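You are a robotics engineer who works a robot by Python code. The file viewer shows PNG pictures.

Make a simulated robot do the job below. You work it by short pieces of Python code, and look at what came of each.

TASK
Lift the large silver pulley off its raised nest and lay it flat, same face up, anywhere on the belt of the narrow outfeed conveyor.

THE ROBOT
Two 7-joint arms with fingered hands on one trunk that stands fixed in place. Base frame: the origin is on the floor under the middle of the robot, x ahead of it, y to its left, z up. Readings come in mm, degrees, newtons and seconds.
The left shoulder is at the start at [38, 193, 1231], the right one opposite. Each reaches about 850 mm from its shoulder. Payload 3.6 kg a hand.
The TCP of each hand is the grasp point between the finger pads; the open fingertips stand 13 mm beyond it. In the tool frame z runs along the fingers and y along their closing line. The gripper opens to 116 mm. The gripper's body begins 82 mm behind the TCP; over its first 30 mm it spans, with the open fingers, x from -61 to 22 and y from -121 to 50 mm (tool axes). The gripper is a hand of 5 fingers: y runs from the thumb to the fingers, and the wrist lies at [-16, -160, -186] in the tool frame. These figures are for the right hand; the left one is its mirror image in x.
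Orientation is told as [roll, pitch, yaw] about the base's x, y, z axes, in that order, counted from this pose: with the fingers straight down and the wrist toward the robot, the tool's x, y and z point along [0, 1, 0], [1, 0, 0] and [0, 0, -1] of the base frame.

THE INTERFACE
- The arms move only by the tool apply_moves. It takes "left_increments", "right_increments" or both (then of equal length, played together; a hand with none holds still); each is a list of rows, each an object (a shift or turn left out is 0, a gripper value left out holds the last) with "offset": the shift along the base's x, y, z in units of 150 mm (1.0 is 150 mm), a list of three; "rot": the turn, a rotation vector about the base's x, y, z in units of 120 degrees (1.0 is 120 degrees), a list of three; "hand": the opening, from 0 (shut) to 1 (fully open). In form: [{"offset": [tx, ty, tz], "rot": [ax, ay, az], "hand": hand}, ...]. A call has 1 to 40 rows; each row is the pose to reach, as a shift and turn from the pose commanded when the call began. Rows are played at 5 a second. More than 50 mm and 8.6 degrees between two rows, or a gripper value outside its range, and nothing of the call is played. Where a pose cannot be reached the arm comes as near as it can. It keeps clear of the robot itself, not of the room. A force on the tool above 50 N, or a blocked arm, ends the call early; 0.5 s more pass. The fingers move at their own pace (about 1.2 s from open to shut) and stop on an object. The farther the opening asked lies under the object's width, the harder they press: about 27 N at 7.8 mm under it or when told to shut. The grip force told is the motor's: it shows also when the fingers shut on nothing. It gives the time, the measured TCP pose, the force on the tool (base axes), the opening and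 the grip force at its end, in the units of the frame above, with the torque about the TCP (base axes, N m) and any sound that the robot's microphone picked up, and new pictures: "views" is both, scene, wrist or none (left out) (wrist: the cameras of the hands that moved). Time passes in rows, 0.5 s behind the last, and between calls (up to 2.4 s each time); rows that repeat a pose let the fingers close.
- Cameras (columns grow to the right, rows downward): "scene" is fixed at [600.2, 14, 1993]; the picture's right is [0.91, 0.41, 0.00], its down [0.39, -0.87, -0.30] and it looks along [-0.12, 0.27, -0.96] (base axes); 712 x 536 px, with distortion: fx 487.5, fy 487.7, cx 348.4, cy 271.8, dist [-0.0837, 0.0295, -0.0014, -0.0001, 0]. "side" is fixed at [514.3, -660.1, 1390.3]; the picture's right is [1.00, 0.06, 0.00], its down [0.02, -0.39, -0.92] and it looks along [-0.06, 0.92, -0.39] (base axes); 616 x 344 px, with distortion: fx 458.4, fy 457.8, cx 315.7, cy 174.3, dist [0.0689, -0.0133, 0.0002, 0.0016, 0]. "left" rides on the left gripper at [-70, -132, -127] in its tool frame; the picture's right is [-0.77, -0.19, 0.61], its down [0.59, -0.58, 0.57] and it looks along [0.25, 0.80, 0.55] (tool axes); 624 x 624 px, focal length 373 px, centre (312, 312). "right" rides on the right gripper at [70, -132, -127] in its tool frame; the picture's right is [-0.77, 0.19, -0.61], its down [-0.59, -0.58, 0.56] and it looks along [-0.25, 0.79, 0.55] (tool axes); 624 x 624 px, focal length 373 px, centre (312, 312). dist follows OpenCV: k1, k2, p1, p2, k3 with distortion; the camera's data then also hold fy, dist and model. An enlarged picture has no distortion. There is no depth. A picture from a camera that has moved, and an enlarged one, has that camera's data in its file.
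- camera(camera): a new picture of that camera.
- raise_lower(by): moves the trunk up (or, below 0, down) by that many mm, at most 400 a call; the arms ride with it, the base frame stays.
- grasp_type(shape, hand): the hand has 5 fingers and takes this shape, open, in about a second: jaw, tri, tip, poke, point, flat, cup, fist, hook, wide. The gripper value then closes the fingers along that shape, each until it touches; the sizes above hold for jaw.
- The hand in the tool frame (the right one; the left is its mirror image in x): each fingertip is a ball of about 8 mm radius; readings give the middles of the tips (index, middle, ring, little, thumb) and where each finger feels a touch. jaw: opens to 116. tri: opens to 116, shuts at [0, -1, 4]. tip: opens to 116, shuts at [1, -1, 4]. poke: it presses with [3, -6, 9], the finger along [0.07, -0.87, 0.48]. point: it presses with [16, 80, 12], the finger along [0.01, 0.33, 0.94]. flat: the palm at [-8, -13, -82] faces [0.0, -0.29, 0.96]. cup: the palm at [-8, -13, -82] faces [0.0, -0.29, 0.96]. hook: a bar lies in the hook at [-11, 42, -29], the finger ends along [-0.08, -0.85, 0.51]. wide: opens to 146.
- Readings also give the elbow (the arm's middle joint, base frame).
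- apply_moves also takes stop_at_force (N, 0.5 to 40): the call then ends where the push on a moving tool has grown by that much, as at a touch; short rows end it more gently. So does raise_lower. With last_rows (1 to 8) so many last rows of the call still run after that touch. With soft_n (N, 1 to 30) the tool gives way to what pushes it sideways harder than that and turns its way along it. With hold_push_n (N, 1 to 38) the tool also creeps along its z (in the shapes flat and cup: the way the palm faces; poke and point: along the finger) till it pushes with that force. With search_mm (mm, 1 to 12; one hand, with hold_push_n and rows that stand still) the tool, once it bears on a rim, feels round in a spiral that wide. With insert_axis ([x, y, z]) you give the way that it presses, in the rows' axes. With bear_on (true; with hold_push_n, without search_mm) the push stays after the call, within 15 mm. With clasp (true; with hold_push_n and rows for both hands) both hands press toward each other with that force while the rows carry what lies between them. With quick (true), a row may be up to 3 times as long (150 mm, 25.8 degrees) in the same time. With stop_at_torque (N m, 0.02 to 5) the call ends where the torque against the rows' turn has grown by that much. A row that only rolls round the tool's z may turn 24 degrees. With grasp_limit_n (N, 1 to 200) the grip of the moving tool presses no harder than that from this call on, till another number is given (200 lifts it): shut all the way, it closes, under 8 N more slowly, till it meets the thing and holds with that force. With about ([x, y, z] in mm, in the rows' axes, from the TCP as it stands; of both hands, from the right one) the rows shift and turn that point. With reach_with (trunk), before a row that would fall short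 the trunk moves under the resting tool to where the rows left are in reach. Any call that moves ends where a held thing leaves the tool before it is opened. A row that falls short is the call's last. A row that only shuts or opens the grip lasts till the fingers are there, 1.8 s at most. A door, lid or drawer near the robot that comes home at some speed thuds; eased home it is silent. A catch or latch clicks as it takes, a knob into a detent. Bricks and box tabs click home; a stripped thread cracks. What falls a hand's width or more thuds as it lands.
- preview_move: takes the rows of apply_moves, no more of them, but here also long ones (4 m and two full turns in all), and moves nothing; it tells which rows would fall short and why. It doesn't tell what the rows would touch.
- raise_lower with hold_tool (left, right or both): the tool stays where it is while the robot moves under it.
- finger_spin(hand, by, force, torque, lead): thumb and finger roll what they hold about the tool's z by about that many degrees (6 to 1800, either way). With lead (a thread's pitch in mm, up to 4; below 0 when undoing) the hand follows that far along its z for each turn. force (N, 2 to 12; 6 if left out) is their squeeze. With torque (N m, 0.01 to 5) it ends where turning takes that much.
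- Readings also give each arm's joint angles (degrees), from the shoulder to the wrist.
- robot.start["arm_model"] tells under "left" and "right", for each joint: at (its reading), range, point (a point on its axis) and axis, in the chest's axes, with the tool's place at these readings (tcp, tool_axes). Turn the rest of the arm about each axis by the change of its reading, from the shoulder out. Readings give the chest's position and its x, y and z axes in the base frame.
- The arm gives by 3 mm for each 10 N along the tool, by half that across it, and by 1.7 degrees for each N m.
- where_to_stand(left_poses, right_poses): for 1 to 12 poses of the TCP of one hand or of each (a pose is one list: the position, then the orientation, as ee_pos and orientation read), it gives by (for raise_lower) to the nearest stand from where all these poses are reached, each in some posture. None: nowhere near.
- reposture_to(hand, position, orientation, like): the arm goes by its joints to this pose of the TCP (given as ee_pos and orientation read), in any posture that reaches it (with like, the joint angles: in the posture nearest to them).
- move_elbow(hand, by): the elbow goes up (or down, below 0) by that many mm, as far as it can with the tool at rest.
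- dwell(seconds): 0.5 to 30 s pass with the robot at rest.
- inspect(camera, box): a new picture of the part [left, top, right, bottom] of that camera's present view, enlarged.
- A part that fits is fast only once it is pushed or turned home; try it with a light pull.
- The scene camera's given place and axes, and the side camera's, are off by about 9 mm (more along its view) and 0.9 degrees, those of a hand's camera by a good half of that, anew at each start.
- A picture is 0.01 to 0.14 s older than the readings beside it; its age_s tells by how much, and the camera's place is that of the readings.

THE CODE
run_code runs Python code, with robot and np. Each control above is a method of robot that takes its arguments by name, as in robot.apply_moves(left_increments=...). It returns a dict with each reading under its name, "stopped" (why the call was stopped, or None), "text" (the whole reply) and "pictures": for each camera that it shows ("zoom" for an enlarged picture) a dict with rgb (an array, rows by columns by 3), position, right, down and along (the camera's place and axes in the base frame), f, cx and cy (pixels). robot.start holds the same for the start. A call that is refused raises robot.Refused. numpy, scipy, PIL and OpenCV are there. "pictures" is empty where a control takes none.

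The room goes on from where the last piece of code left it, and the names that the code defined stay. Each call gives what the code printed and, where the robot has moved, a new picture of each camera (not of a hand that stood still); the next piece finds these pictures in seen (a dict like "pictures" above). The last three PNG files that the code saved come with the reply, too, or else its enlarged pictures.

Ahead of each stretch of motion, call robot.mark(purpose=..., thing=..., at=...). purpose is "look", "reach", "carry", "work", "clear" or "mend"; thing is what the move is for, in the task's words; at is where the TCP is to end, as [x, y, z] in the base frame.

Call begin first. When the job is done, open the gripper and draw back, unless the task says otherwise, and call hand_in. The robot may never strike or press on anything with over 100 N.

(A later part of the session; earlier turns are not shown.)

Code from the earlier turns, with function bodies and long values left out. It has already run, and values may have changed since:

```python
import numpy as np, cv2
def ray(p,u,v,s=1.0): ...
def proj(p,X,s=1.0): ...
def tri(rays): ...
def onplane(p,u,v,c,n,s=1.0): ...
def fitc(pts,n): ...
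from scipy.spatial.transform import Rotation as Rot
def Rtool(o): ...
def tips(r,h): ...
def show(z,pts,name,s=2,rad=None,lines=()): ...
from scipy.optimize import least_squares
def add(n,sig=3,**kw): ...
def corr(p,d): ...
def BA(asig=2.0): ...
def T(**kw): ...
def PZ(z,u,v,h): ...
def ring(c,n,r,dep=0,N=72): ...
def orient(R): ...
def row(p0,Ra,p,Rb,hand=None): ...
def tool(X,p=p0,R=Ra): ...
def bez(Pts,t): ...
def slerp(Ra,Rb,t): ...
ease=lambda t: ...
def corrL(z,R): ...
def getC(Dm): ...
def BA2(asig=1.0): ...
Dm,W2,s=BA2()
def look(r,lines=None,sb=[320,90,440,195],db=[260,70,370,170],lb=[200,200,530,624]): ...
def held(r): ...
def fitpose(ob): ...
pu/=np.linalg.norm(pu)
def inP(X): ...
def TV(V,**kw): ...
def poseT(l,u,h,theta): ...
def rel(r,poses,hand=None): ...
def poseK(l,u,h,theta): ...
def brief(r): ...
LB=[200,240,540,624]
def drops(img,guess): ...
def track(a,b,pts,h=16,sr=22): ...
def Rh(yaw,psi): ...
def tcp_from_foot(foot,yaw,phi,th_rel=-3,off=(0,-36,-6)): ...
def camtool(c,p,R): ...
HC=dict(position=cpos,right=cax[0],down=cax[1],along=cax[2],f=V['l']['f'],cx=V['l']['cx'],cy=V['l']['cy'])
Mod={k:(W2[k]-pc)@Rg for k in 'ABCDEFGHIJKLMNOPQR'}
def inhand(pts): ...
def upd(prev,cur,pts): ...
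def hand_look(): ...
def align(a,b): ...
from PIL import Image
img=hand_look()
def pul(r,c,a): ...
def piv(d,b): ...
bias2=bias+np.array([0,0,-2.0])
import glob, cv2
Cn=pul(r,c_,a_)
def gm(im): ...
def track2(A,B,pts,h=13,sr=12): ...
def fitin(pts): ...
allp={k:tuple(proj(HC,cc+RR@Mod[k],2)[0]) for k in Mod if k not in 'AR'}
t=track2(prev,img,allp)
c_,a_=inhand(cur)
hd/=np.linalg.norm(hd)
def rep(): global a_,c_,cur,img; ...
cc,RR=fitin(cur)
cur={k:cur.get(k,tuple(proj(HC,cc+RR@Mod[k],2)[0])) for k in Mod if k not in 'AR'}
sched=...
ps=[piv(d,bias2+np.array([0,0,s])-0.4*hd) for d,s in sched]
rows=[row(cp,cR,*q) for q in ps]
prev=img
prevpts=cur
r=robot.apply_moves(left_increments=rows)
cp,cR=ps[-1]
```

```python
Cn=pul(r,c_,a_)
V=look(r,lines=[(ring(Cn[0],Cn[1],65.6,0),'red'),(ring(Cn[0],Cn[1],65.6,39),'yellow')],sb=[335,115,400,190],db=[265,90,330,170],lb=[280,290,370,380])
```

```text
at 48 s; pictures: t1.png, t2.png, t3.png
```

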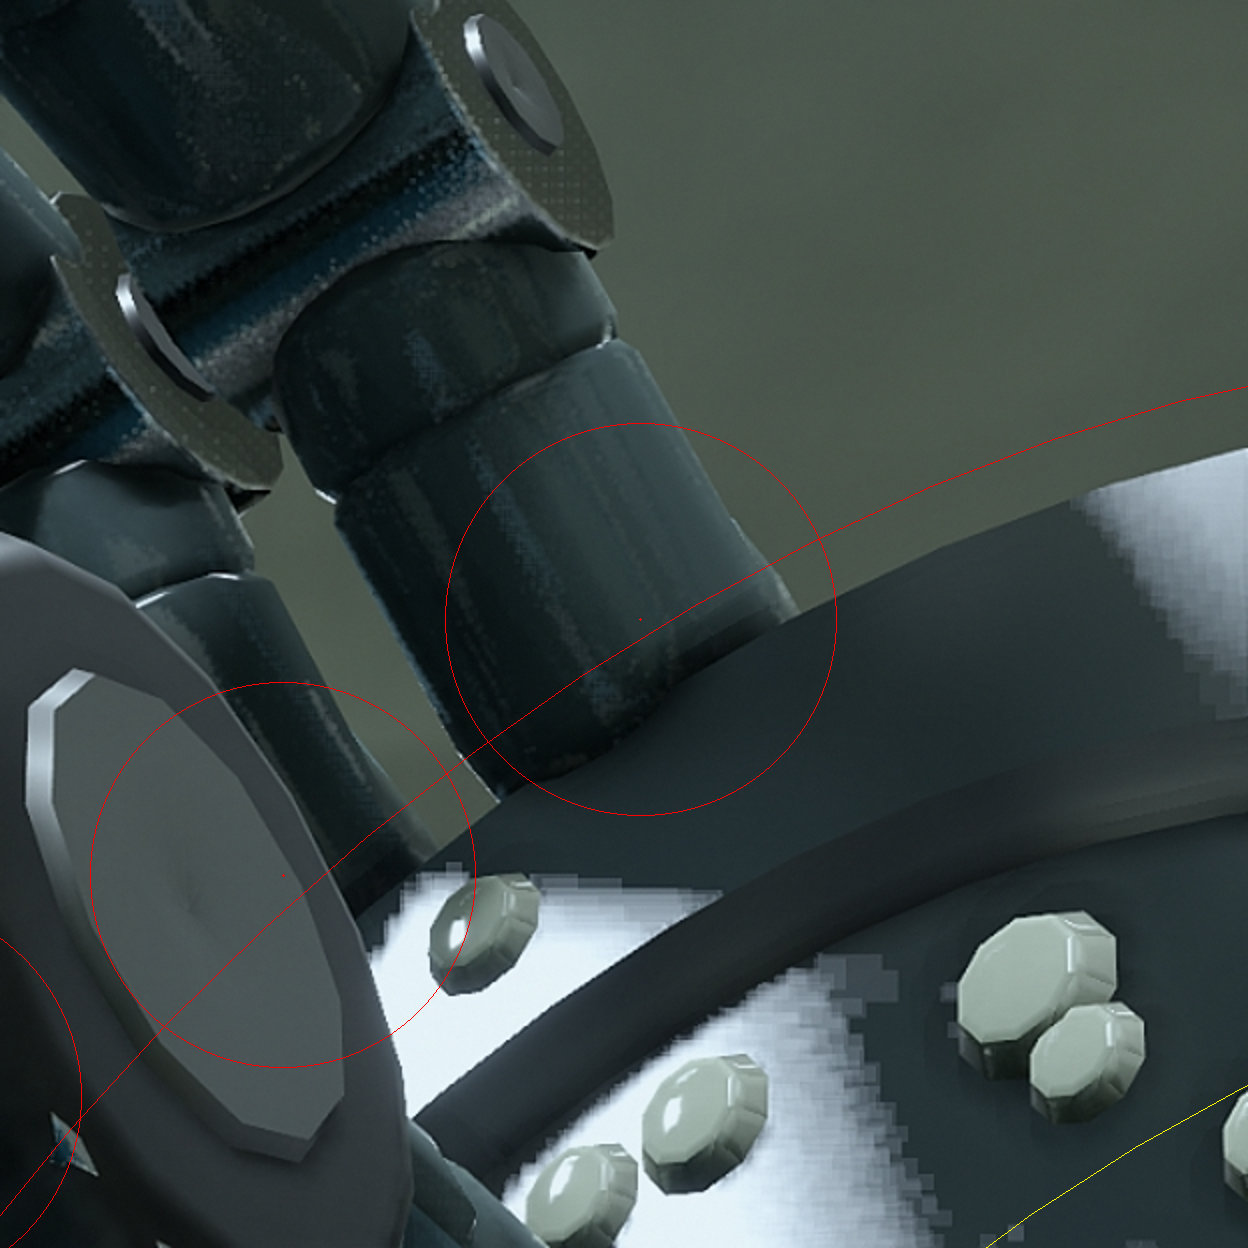

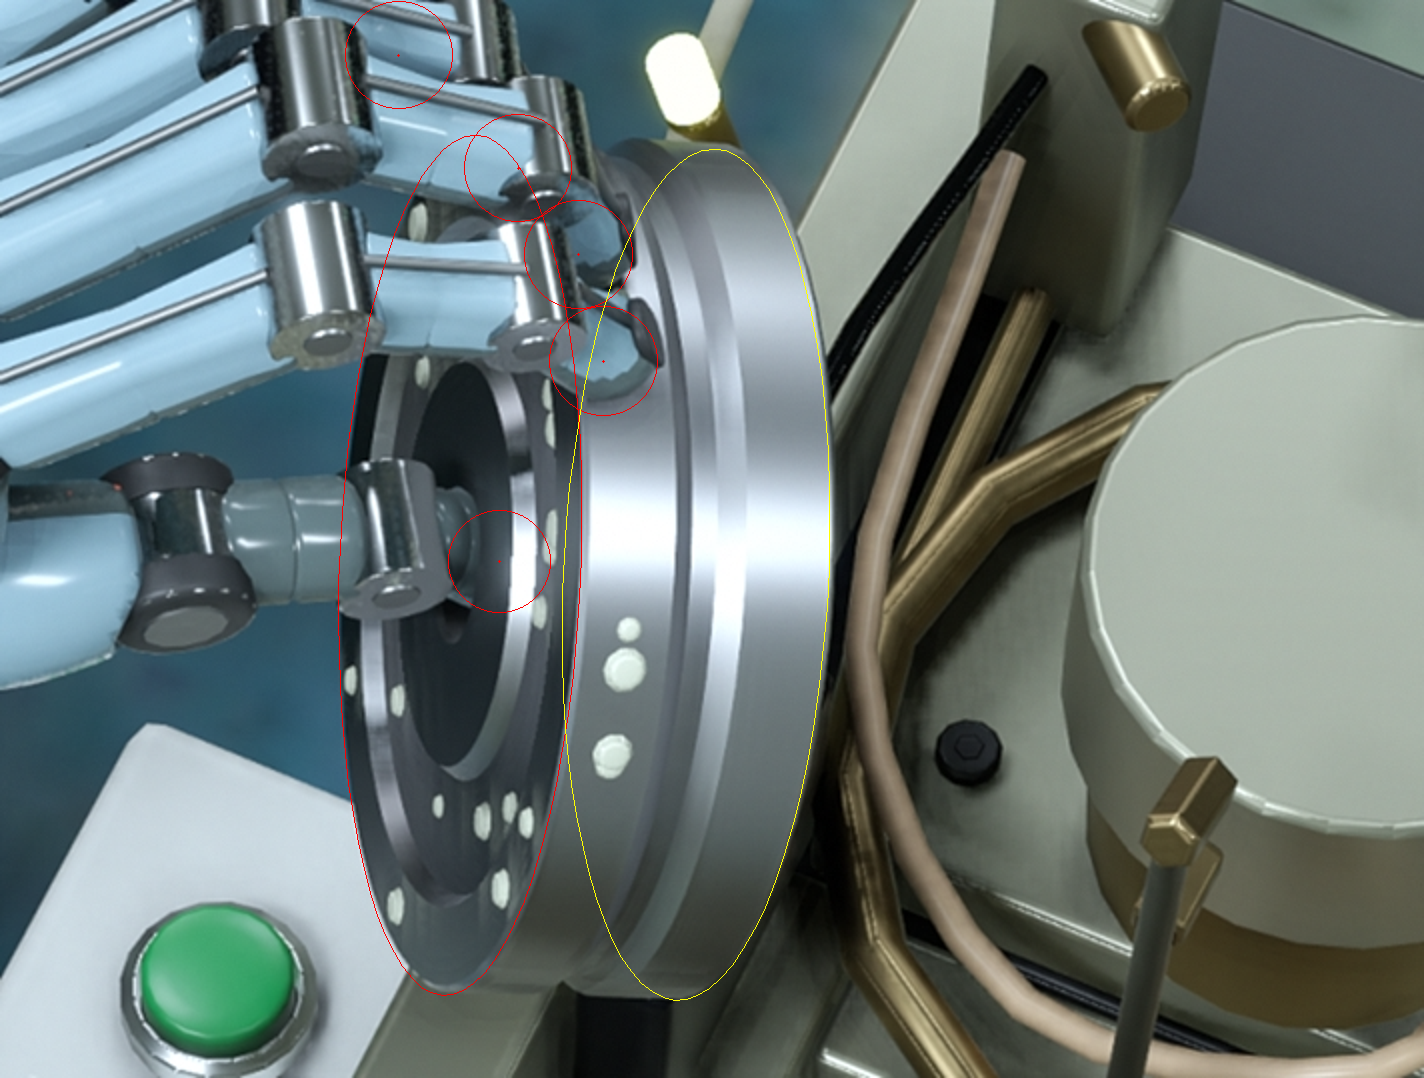

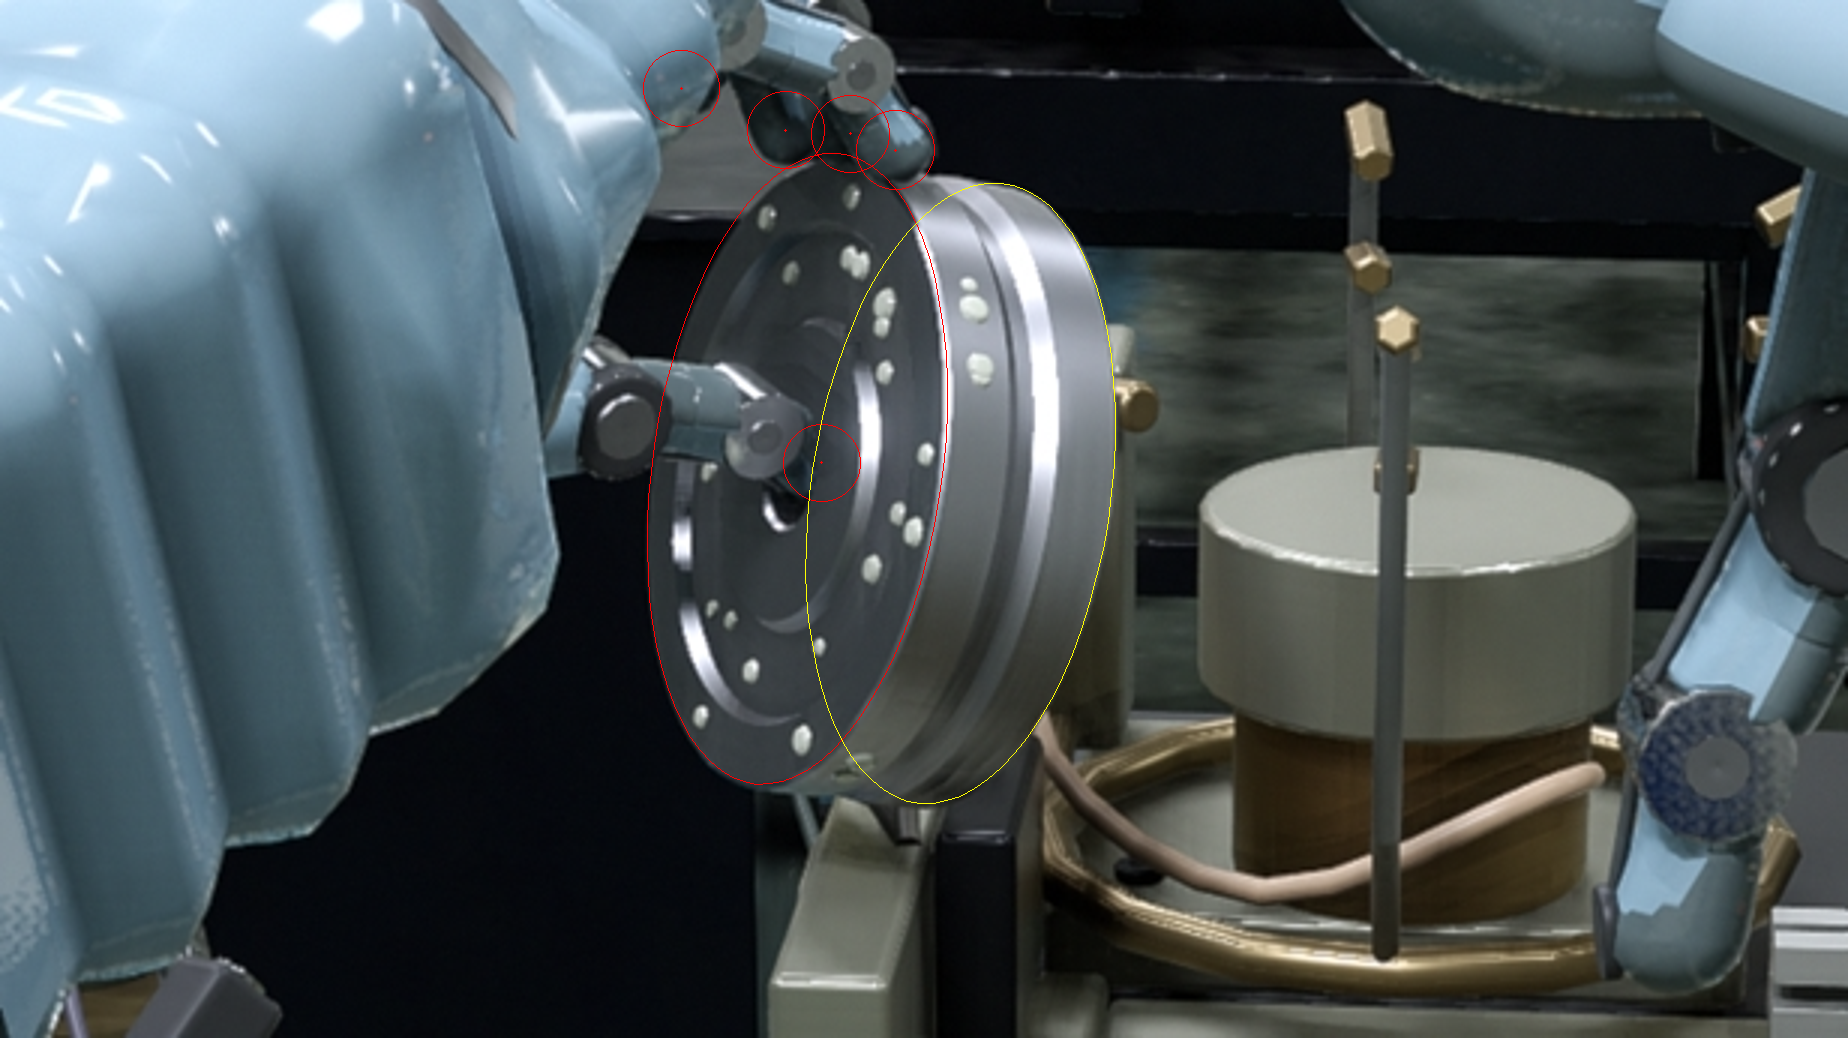

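```python
b0=bias2+np.array([0,0,4.2])-0.4*hd
sched=[(47.7,0.7,0.3),(48.3,1.7,1.2),(49.2,2.6,2.8),(50.2,3.3,4.6),(51,3.8,6.2),(51.5,4,7),(51.5,4,7),(51.5,4,7),(51.5,4,7)]
ps=[piv(d,b0-bk*hd+np.array([0,0,s])) for d,bk,s in sched]
rows=[row(cp,cR,*q) for q in ps]
robot.mark(purpose='carry',thing='large silver pulley',at=ps[-1][0].tolist())
prev=img; prevpts=cur
r=robot.apply_moves(left_increments=rows)
cp,cR=ps[-1]; dcur=51.5
rep()
```

```text
{'ee_pos': [357.2, 530.7, 1089.1], 'orientation': [0.2, -81.2, 33.4], 'ft_force': [0.3, 0.1, -14.1], 'mean force': [0.1, -0.13, -13.51], 'ft_torque': [-0.1, 0.19, -0.01], 'grip_width': 53.2, 'finger_force': 27.2, 'fingertips': [[-9.2, 29.4, 5.2], [9.5, 28.8, 4.6], [26.9, 25.3, -1.1], [44.3, 28.6, -17.7], [-1.7, -39.2, 6.6]], 'touch': [[-8.0, 23.8, 5.4], [8.4, 23.9, 3.9], None, None, [-2.6, -30.3, 1.1]], 'joint angles': [-17.2, 8.1, 37.2, 111.7, 16.2, 29.3, 3.9], 'elbow': [-55.0, 248.3, 939.3]} None 50.8
centre [ -1.4 -40.5  -0.1] pitch/roll [-1.9 -1.5] thumb depth 5.2 finger depth 2.0 rms 0.7
16 pts
C [ 352.7  526.1 1049.1] foot [374.9 540.  977.4] phi 79.3
F tool [ -0.2 -13.3   2.1] T tool [ 0.21 -0.01  0.02] cmd-act [ 0.1 -0.2 -0.6]
at 51 s; pictures: scene, left, side, 182_zoom.png
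```

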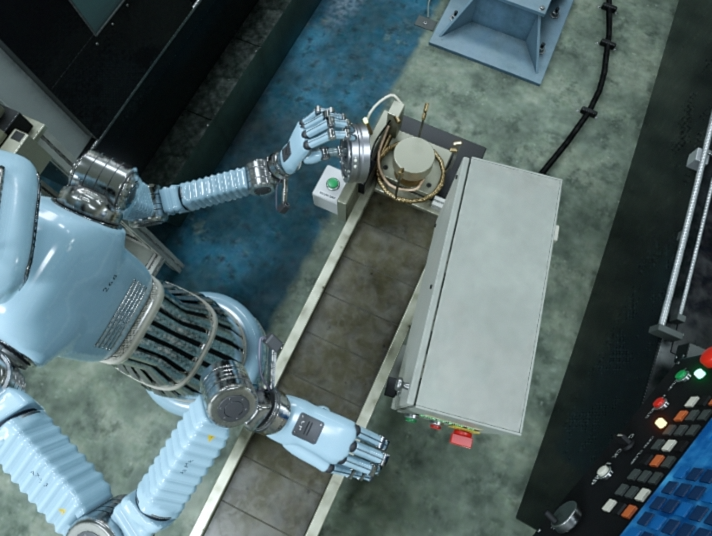

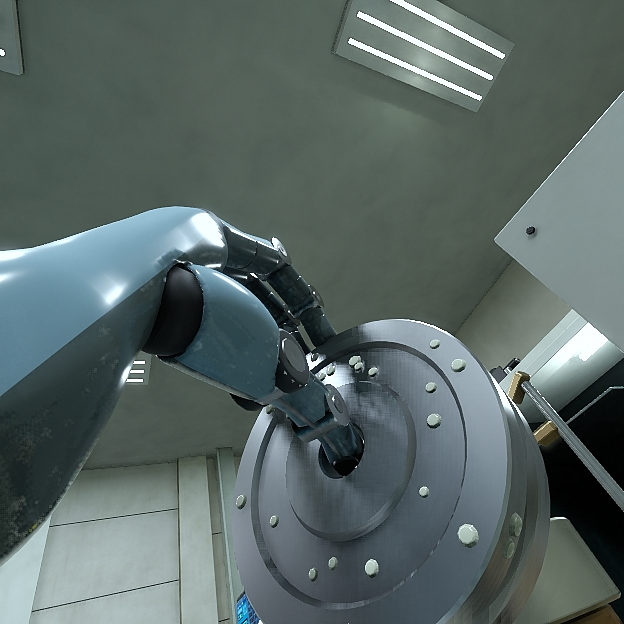

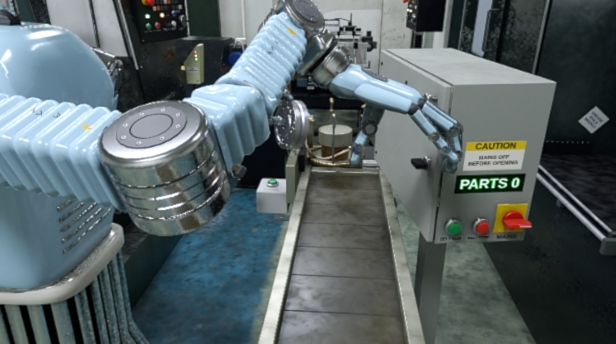

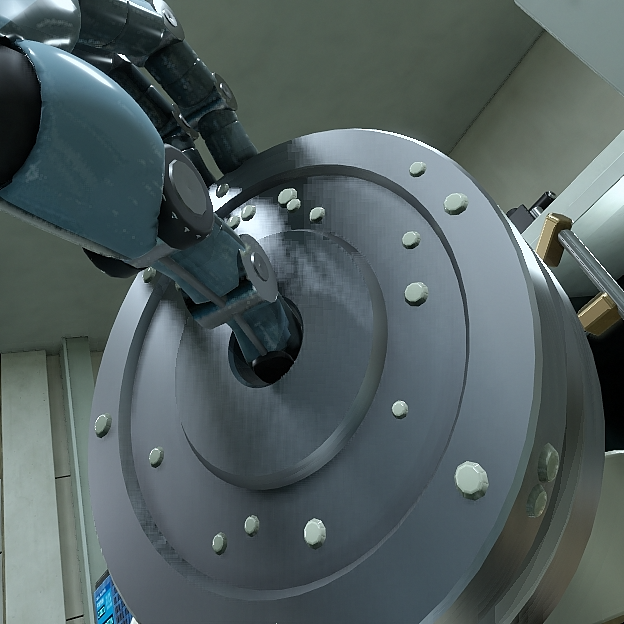

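```python
def seg(a,b,n=20): return np.linspace(a,b,n)
L=[(seg([424,60,914.5],[424,420,914.5]),'red'),(seg([400,60,914.5],[400,420,914.5]),'red'),(seg([424,60,897.5],[424,420,897.5]),'yellow'),(seg([611,60,897.5],[611,420,897.5]),'yellow'),(seg([611,60,914.5],[611,420,914.5]),'red'),
   (seg([598+408*.187,67,971],[598,475,971]),'cyan'),(seg([598+408*.187,67,1250],[598,475,1250]),'cyan'),(seg([598+408*.187,67,971],[598+408*.187,67,1250]),'cyan'),(ring(np.array([535,165,897.5]),np.array([0,0,1.]),65.6,0),'lime')]
S=corr(robot.inspect(camera='scene',box=[250,220,470,430])['pictures']['zoom'],Dm[0])
D=corr(robot.inspect(camera='side',box=[250,130,480,300])['pictures']['zoom'],Dm[1])
show(S,np.zeros((0,3)),'t1.png',s=2,rad=8,lines=L); show(D,np.zeros((0,3)),'t2.png',s=3,rad=8,lines=L)
print(robot.start['arm_model']['left'])
```

```text
{'at': [-3.55, 78.1, 62.12, 109.23, 86.51, -98.2, 8.22], 'range': [[-66.0, 170.0], [-23.0, 147.0], [-147.0, 147.0], [2.0, 144.0], [-164.0, 164.0], [-115.0, 115.0], [-172.0, 172.0]], 'point': [[19.6, 124.1, 0.1], [18.4, 192.1, 0.2], [15.6, 283.7, -19.0], [24.0, 502.9, -39.4], [73.8, 518.6, 41.9], [170.8, 490.8, 209.8], [214.0, 490.9, 175.7]], 'axis': [[0.0001, -0.9552, -0.2959], [0.9981, 0.0183, -0.0588], [0.03, -0.9783, 0.205], [0.8571, -0.0803, -0.5089], [-0.4955, 0.1419, -0.8569], [-0.0886, -0.9897, -0.1126], [-0.7846, -0.0003, 0.62]], 'slides': [False, False, False, False, False, False, False], 'tcp': [342.6, 474.7, 34.1], 'tool_axes': [[0.0, 1.0, 0.0004], [0.9979, 0.0, 0.0643], [0.0643, 0.0004, -0.9979]]}
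at 51 s; pictures: t1.png, t2.png
```

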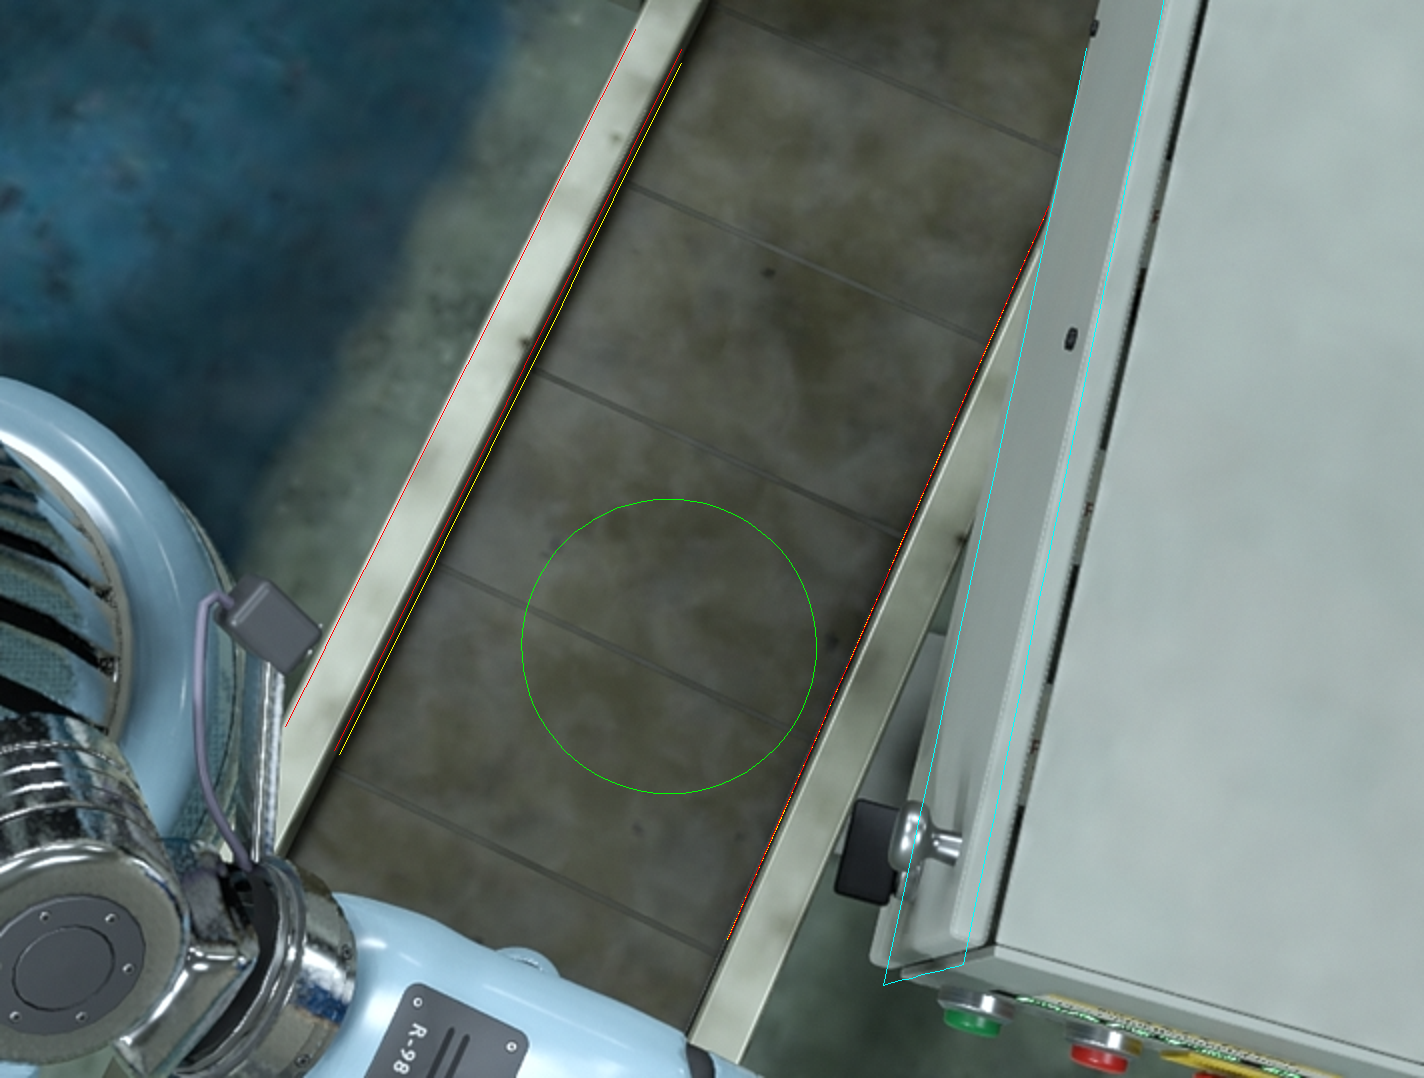

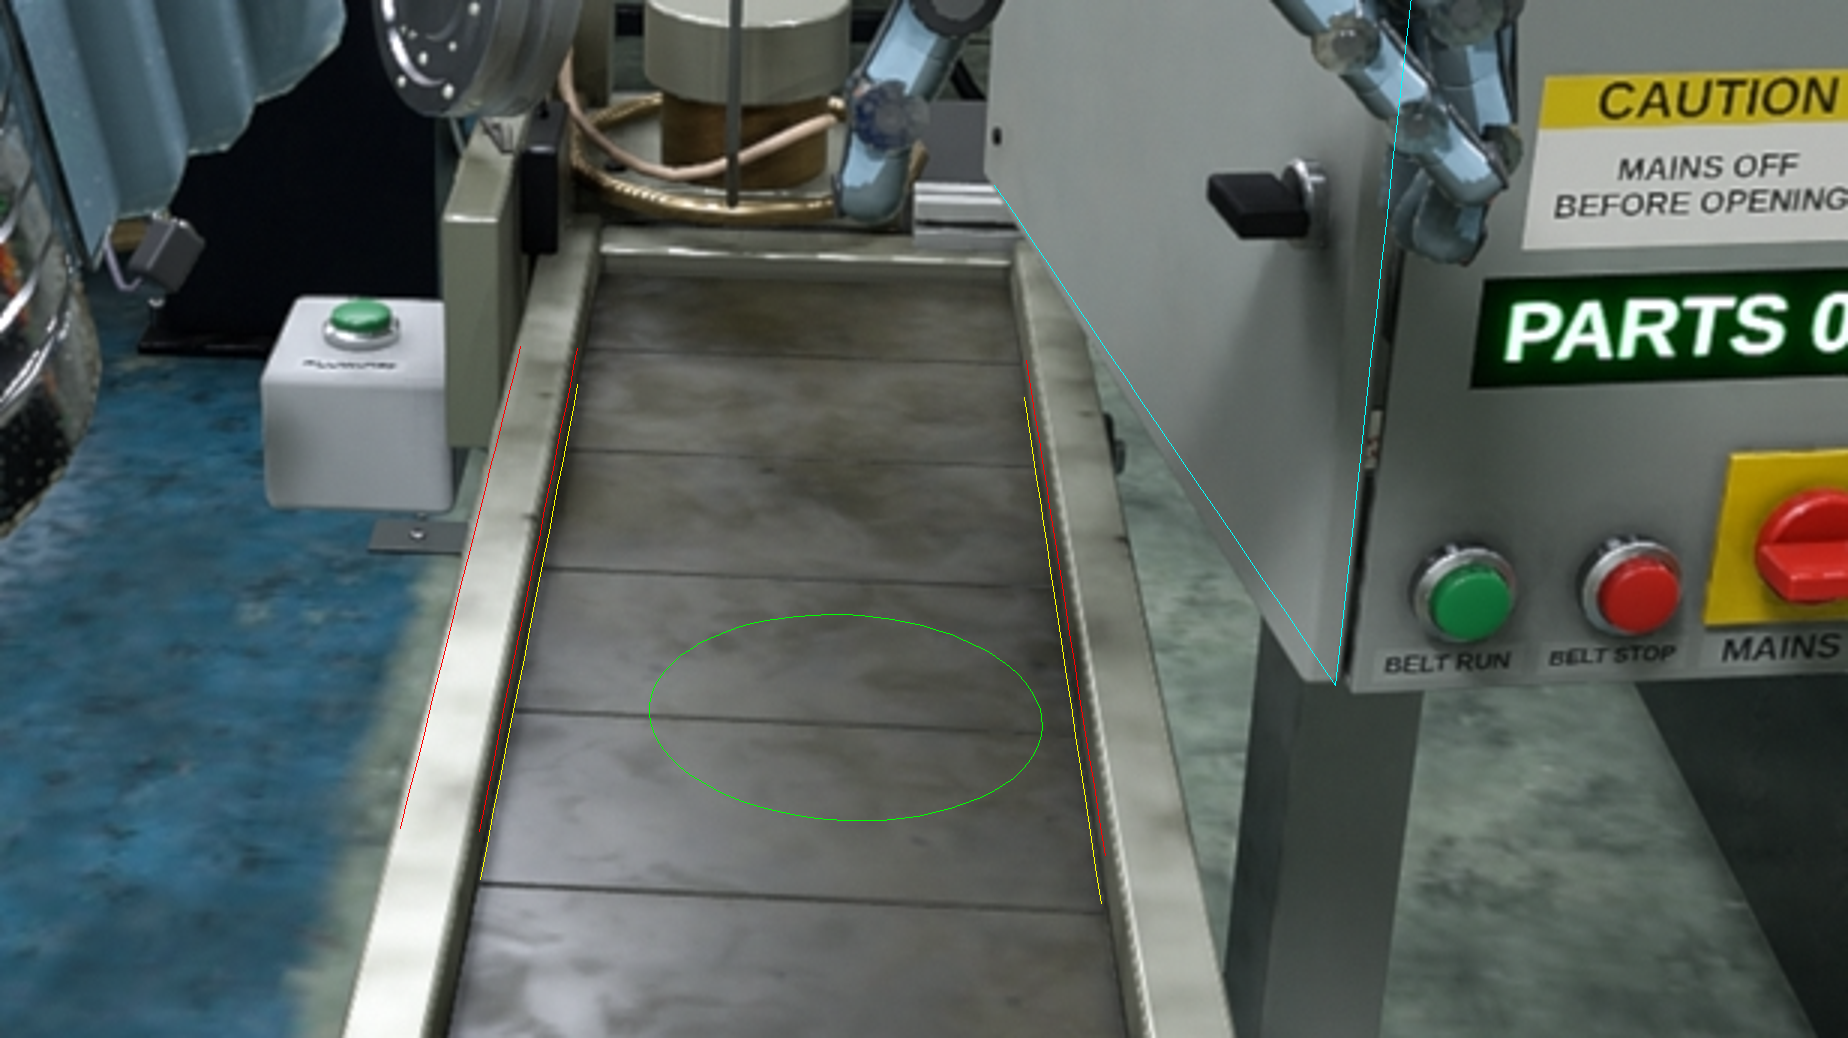

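```python
pa=np.array(r['left_ee_pos']); Ra=Rtool(r['left_orientation'])
Cc,nn,ft,ph=pul(r,c_,a_); f_t=(ft-pa)@Ra; print('foot in tool',f_t.round(1))
psi0=-orient(cR)[1]; yaw0=orient(cR)[2]; ftc=cp+cR@f_t; print(ftc,psi0,yaw0)
mj=lambda t:t**3*(10-15*t+6*t*t)
YAW=2.0; FT=np.array([469,175,909.])
def carry(t):
    s=mj(t)
    f=bez([ftc,ftc+[-2,-45,25],[400,360,1000],[474,200,985],FT+[2,0,35],FT],s)
    R=Rh(yaw0+(YAW-yaw0)*np.clip(s/0.9,0,1)**1.0,psi0)
    return f-R@f_t,R
N=28
ps=[carry((i+1)/N) for i in range(N)]
def pts_p(p,R):
    C=p+R@c_; A=R@a_
    return np.vstack([ring(C,-A,65.6,d) for d in(0,13,26,39)])
def boxd(X,lo,hi): return np.linalg.norm(np.maximum(0,np.maximum(np.array(lo)-X,X-np.array(hi))),axis=1).min()
pp=cp
for q in ps:
    X=pts_p(*q); H=q[0]+np.array([[0,-91,-82],[0,-121,-112],[-70,-132,-127],[16,-160,-186]])@q[1].T
    print((q[0]+q[1]@f_t).round(0),round(np.linalg.norm(q[0]-pp),1),'wall %.0f block %.0f rail %.0f'%(boxd(X,[366,453,0],[386,700,957]),boxd(X,[390,510,0],[410,600,972]),boxd(X,[400,-500,0],[424,560,914.5])),'hand-rail %.0f hand-box %.0f'%(boxd(H,[400,-500,0],[424,560,914.5]),boxd(H,[278,485,0],[347,570,895]))); pp=q[0]
P_=np.array([cp]+[q[0] for q in ps]); print('max acc m/s2',np.abs(np.diff(P_,2,axis=0)).max(0)/0.04/1000)
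F2=np.array([469,175,897.5])
down=[(F2-Rh(YAW,s)@f_t,Rh(YAW,s)) for s in np.linspace(psi0,2,11)]
print(robot.preview_move(left_increments=[row(cp,cR,*q) for q in ps+down])['text'])
print([ (q[0].round(0)) for q in down])
```

```text
foot in tool [  -2.1 -107.3   36.7]
[375.42997153 539.89108566 976.93373149] 81.42107677272702 33.43943406276128
[375. 540. 977.] 0.1 wall 20 block 9 rail 66 hand-rail 140 hand-box 98
[375. 539. 977.] 0.7 wall 20 block 9 rail 66 hand-rail 140 hand-box 99
[375. 537. 978.] 1.8 wall 21 block 10 rail 67 hand-rail 141 hand-box 100
[375. 534. 980.] 3.5 wall 23 block 11 rail 69 hand-rail 143 hand-box 102
[376. 529. 982.] 5.7 wall 25 block 13 rail 71 hand-rail 146 hand-box 106
[376. 520. 984.] 8.6 wall 27 block 16 rail 73 hand-rail 148 hand-box 110
[378. 508. 987.] 12.4 wall 30 block 20 rail 75 hand-rail 151 hand-box 116
[380. 491. 990.] 17.0 wall 33 block 26 rail 77 hand-rail 153 hand-box 125
[385. 468. 992.] 22.2 wall 35 block 34 rail 79 hand-rail 154 hand-box 136
[391. 441. 993.] 27.5 wall 37 block 48 rail 79 hand-rail 153 hand-box 151
[399. 409. 993.] 32.2 wall 46 block 69 rail 78 hand-rail 150 hand-box 170
[409. 374. 991.] 35.7 wall 64 block 96 rail 77 hand-rail 144 hand-box 193
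[420. 338. 988.] 37.4 wall 89 block 125 rail 74 hand-rail 137 hand-box 218
[431. 302. 983.] 36.8 wall 117 block 156 rail 69 hand-rail 129 hand-box 242
[442. 269. 977.] 34.1 wall 145 block 187 rail 65 hand-rail 119 hand-box 265
[451. 241. 969.] 29.8 wall 169 block 213 rail 59 hand-rail 108 hand-box 282
[459. 219. 961.] 24.5 wall 188 block 235 rail 52 hand-rail 97 hand-box 292
[464. 202. 952.] 19.1 wall 202 block 250 rail 44 hand-rail 87 hand-box 299
[467. 190. 943.] 14.4 wall 211 block 260 rail 36 hand-rail 78 hand-box 301
[469. 183. 935.] 10.8 wall 216 block 266 rail 28 hand-rail 71 hand-box 301
[469. 179. 927.] 8.2 wall 219 block 269 rail 21 hand-rail 65 hand-box 299
[470. 177. 921.] 6.5 wall 220 block 271 rail 16 hand-rail 61 hand-box 301
[469. 176. 917.] 4.9 wall 221 block 271 rail 12 hand-rail 58 hand-box 302
[469. 175. 913.] 3.5 wall 221 block 272 rail 9 hand-rail 56 hand-box 302
[469. 175. 911.] 2.3 wall 221 block 272 rail 8 hand-rail 55 hand-box 302
[469. 175. 910.] 1.3 wall 221 block 272 rail 7 hand-rail 54 hand-box 302
[469. 175. 909.] 0.5 wall 221 block 272 rail 7 hand-rail 54 hand-box 302
[469. 175. 909.] 0.1 wall 221 block 272 rail 7 hand-rail 54 hand-box 302
max acc m/s2 [0.05243612 0.14151324 0.04168192]
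every row is in reach
left fingertips at the last pose, as now bent (base frame): [[605.0, 172.0, 935.0], [604.0, 191.0, 936.0], [599.0, 208.0, 941.0], [602.0, 225.0, 957.0], [536.0, 178.0, 932.0]]
[array([ 449.,  176., 1009.]), array([ 464.,  177., 1011.]), array([ 480.,  178., 1010.]), array([ 495.,  178., 1008.]), array([ 510.,  179., 1003.]), array([525., 179., 996.]), array([538., 180., 988.]), array([549., 180., 977.]), array([560., 180., 965.]), array([568., 181., 952.]), array([575., 181., 938.])]
at 51 s; pictures: scene, side
```

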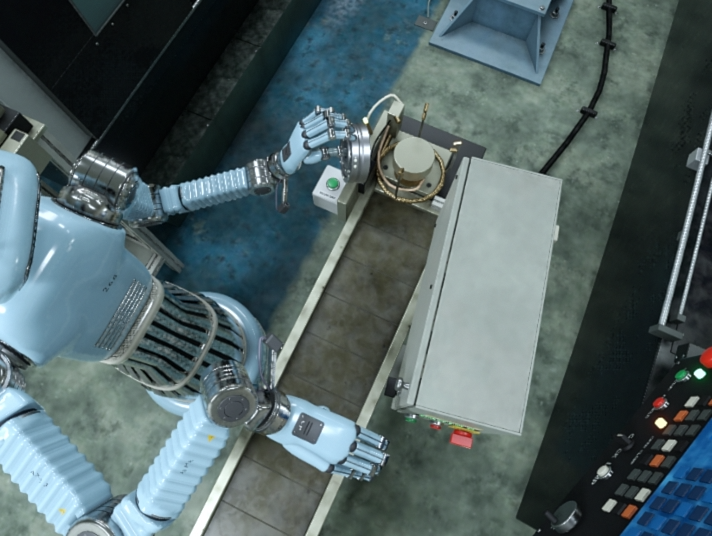

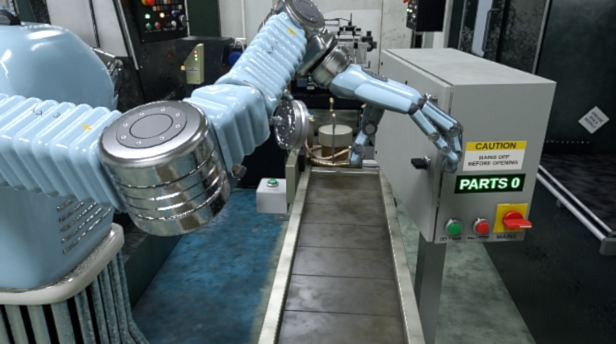

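```python
CP=[ftc,ftc+[-3,-35,28],[400,360,1000],[474,200,985],FT+[2,0,35],FT]
ss=np.linspace(0,1,600); B_=np.array([bez(CP,s) for s in ss]); al=np.r_[0,np.cumsum(np.linalg.norm(np.diff(B_,axis=0),axis=1))]
N=34; tt_=np.linspace(0,1,2000); sm=lambda x:(lambda y:y*y*(3-2*y))(np.clip(x,0,1))
vv=sm(tt_/0.25)*sm((1-tt_)/0.33); dd=np.cumsum(vv); dd/=dd[-1]
ps=[]
for i in range(N):
    q=np.interp((i+1)/N,tt_,dd); f=bez(CP,np.interp(q*al[-1],al,ss))
    R=Rh(yaw0+(YAW-yaw0)*sm(q/0.9),psi0); ps.append((f-R@f_t,R))
P_=np.array([cp]+[q[0] for q in ps]); print('len',al[-1],'max v',np.linalg.norm(np.diff(P_,axis=0),axis=1).max()*5,'max acc',np.abs(np.diff(P_,2,axis=0)).max(0)/40)
mins=[min(boxd(pts_p(*q),*b) for q in ps) for b in[([366,453,0],[386,700,957]),([390,510,0],[410,600,972]),([400,-500,0],[424,560,914.5])]]; print(mins)
assert min(mins)>6
rows=[row(cp,cR,*q) for q in ps+[ps[-1]]*2]
robot.mark(purpose='carry',thing='large silver pulley',at=(F2-Rh(YAW,2)@f_t).tolist())
prev=img; prevpts=cur
r=robot.apply_moves(left_increments=rows)
cp,cR=ps[-1]
rep()
```

```text
len 412.37226523959725 max v 83.53492205294542 max acc [0.02887037 0.07806082 0.049172  ]
[np.float64(20.07493644882561), np.float64(8.996625002588553), np.float64(6.835384771861516)]
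{'ee_pos': [449.7, 176.5, 1022.2], 'orientation': [0.1, -81.6, 2.0], 'ft_force': [-0.1, 0.1, -13.8], 'mean force': [0.09, -0.25, -13.62], 'ft_torque': [-0.01, 0.18, -0.02], 'grip_width': 51.7, 'finger_force': 27.5, 'fingertips': [[-8.9, 29.2, 3.6], [9.5, 28.8, 4.6], [26.9, 25.3, -1.1], [44.3, 28.6, -17.7], [-1.0, -38.8, 5.4]], 'touch': [[-7.1, 24.3, 3.7], [9.7, 23.5, 4.2], None, None, [-0.9, -31.0, 0.3]], 'joint angles': [-16.8, 4.5, -9.4, 108.4, 10.7, 42.0, -11.4], 'elbow': [-47.2, 210.7, 932.5]} None 58.7
centre [ -0.5 -40.9   0.3] pitch/roll [-1.9 -2.3] thumb depth 4.8 finger depth 1.6 rms 0.3
9 pts
C [444.1 175.8 981.7] foot [470.7 175.7 910.1] phi 79.7
F tool [ -0.3 -13.5   2.1] T tool [ 0.18 -0.02 -0.  ] cmd-act [-1.  -0.1 -1.6]
at 59 s; pictures: scene, left, side, 189_zoom.png
```

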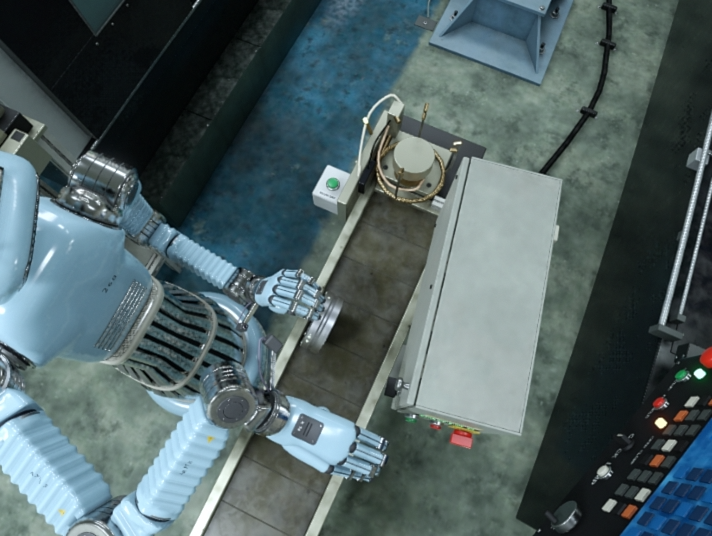

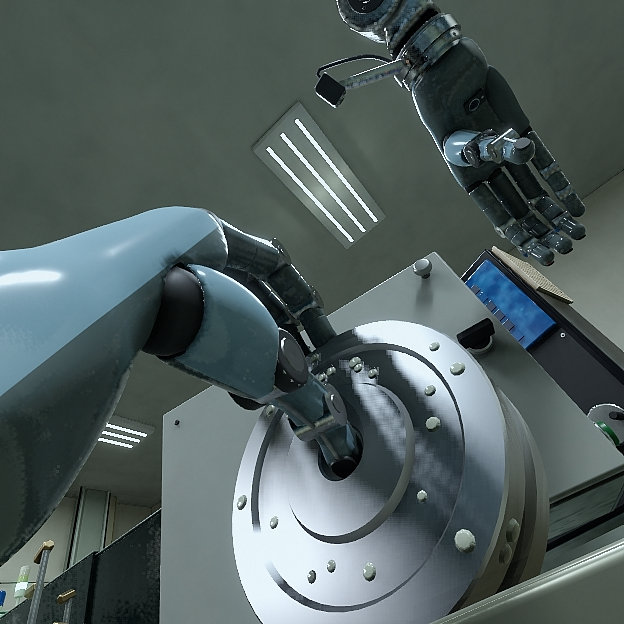

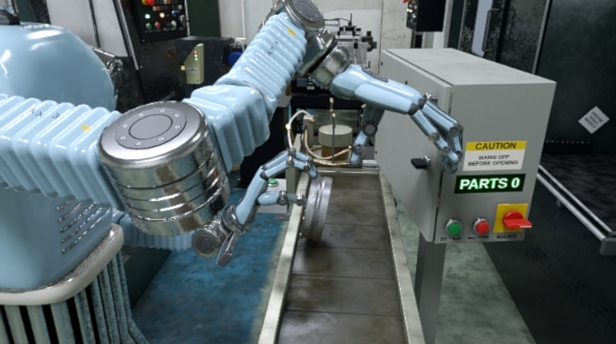

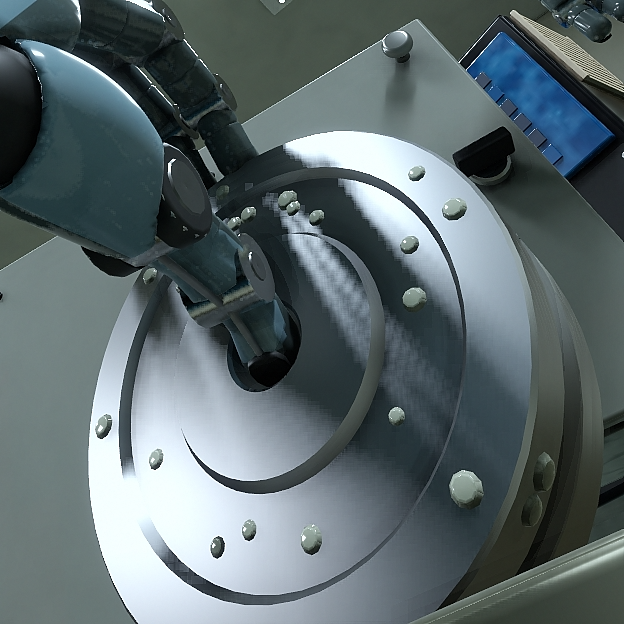

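```python
pa=np.array(r['left_ee_pos']); Ra=Rtool(r['left_orientation'])
Cc,nn,ft,ph=pul(r,c_,a_); f_t=(ft-pa)@Ra; print('foot in tool',f_t.round(1))
ftc=cp+cR@f_t; dz=896.8-ft[2]; print(ftc,dz)
ps=[]
for s,q in[(0.06,0.08),(0.2,0.3),(0.4,0.58),(0.6,0.84),(0.76,1),(0.88,1),(0.96,1),(1,1),(1,1),(1,1)]:
    R=Rh(YAW,psi0+5.2*q); ps.append((ftc+[0,0,dz*s]-R@f_t,R))
robot.mark(purpose='carry',thing='large silver pulley',at=ps[-1][0].tolist())
rows=[row(cp,cR,*q) for q in ps]; print(robot.preview_move(left_increments=rows)['text'][:60])
prev=img; prevpts=cur
r=robot.apply_moves(left_increments=rows)
cp,cR=ps[-1]
rep()
```

```text
foot in tool [  -1.6 -107.8   37.1]
[469.32533132 175.58274413 908.46867327] -13.34880425922222
every row is in reach
left fingertips at the last pose, as n
{'ee_pos': [437.2, 174.9, 1009.2], 'orientation': [2.4, -86.8, -0.4], 'ft_force': [-2.3, -0.3, -4.7], 'mean force': [-1.7, 0.01, -3.68], 'ft_torque': [0.06, 0.09, 0.01], 'grip_width': 54.1, 'finger_force': 27.0, 'fingertips': [[-8.7, 30.3, 4.3], [9.5, 29.4, 4.0], [27.0, 25.6, -0.5], [44.3, 28.6, -17.7], [-1.0, -36.9, 5.4]], 'touch': [[-8.6, 25.9, 4.4], [9.2, 25.4, 4.6], [25.6, 19.8, 2.8], None, [-2.1, -29.3, 0.8]], 'joint angles': [-13.9, 11.5, -15.7, 101.1, 20.1, 55.2, -18.9], 'elbow': [-33.4, 248.0, 931.3]} None 60.8
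centre [ -0.9 -39.4   0.4] pitch/roll [-1.5 -1.7] thumb depth 4.8 finger depth 2.1 rms 0.4
12 pts
C [435.5 174.  969.9] foot [469.  174.2 901.3] phi 85.3
F tool [ 0.1 -3.8 -1.5] T tool [0.09 0.01 0.06] cmd-act [ 1.4  1.2 -4.3]
at 61 s; pictures: scene, left, side, 193_zoom.png
```

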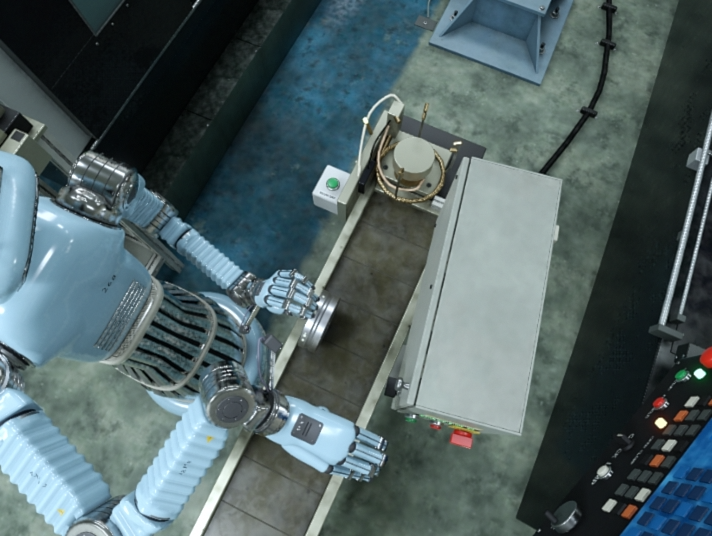

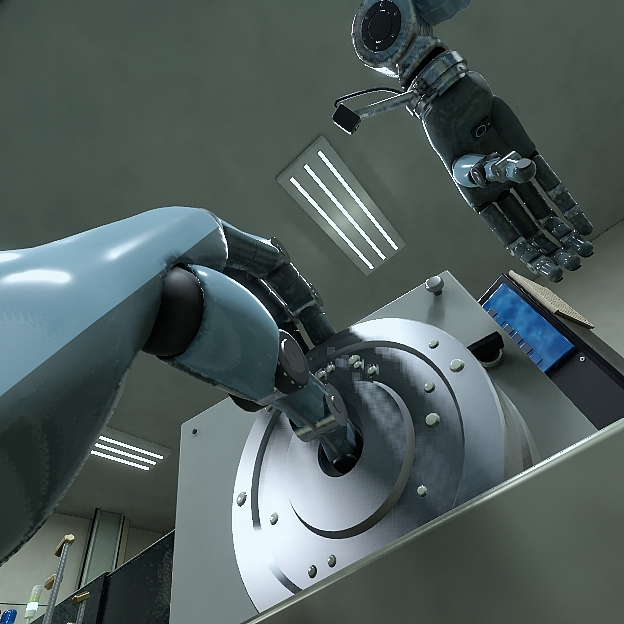

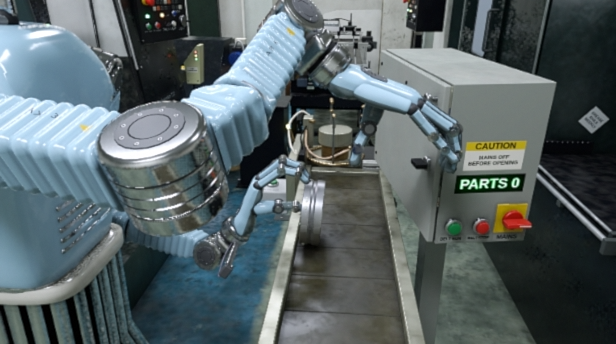

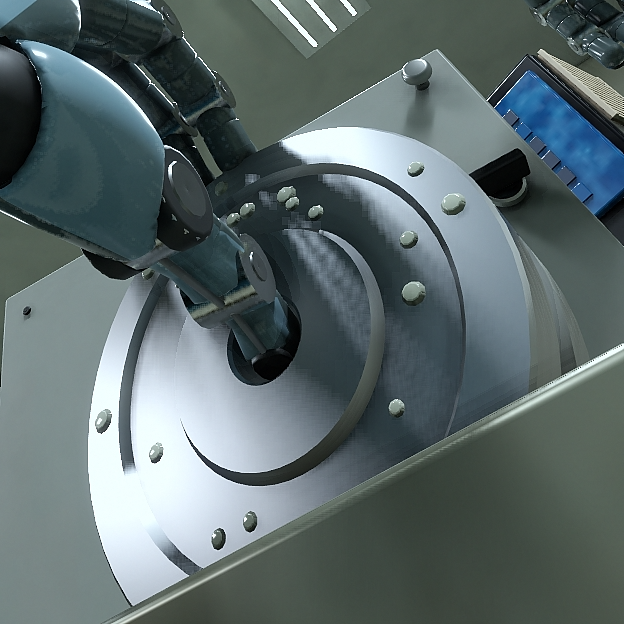

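```python
tt=np.array([-1,-37,5.0]); T0=cp+cR@tt; ps_=-orient(cR)[1]
def st(dx,dz,dpsi):
    R=Rh(YAW,ps_+dpsi); return T0+[dx,0,dz]-R@tt,R
sch=[((0,-1.0,0),None),((0,-1.9,0),None),((0,-2.1,0),0.52),((0.2,-2.4,0.3),0.52),((0.8,-2.7,1.0),0.52),((1.3,-2.9,1.7),0.52),((1.5,-2.9,2),0.52),((1.5,-2.9,2),0.52),((1.5,-2.9,2),0.52)]
ps=[st(*s) for s,h in sch]; rows=[row(cp,cR,*q,h) for q,(s,h) in zip(ps,sch)]
print(robot.preview_move(left_increments=rows)['text'][:40])
robot.mark(purpose='mend',thing='large silver pulley',at=ps[-1][0].tolist())
prev=img; prevpts={k:v for k,v in cur.items() if k not in 'BI'}
r=robot.apply_moves(left_increments=rows)
cp,cR=ps[-1]
track2.__defaults__=(13,20)
rep()
```

```text
every row is in reach
left fingertips at
{'ee_pos': [436.3, 175.6, 1005.3], 'orientation': [-4.3, -88.8, 6.4], 'ft_force': [-4.9, -0.4, 3.8], 'mean force': [-4.35, -0.11, 3.24], 'ft_torque': [0.01, 0.09, -0.04], 'grip_width': 62.3, 'finger_force': 0.0, 'fingertips': [[-9.5, 32.7, 4.6], [10.0, 33.2, 3.9], [27.4, 29.2, -0.8], [44.1, 32.2, -17.2], [-0.8, -38.6, 7.5]], 'touch': [[-8.3, 26.5, 4.4], None, None, None, [0.2, -40.9, 6.9]], 'joint angles': [-12.7, 11.4, -15.9, 98.3, 19.6, 58.7, -18.1], 'elbow': [-23.8, 246.9, 930.8]} None 63.3
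centre [ -0.3 -38.2  -2. ] pitch/roll [-0.9 -1.1] thumb depth 7.3 finger depth 5.3 rms 0.3
10 pts
C [433.5 175.1 967.2] foot [470.  175.8 900.2] phi 87.9
F tool [ 0.   3.1 -4.4] T tool [ 0.09 -0.04  0.01] cmd-act [ 2.5  0.4 -3.4]
at 63 s; pictures: scene, left, side, 197_zoom.png
```

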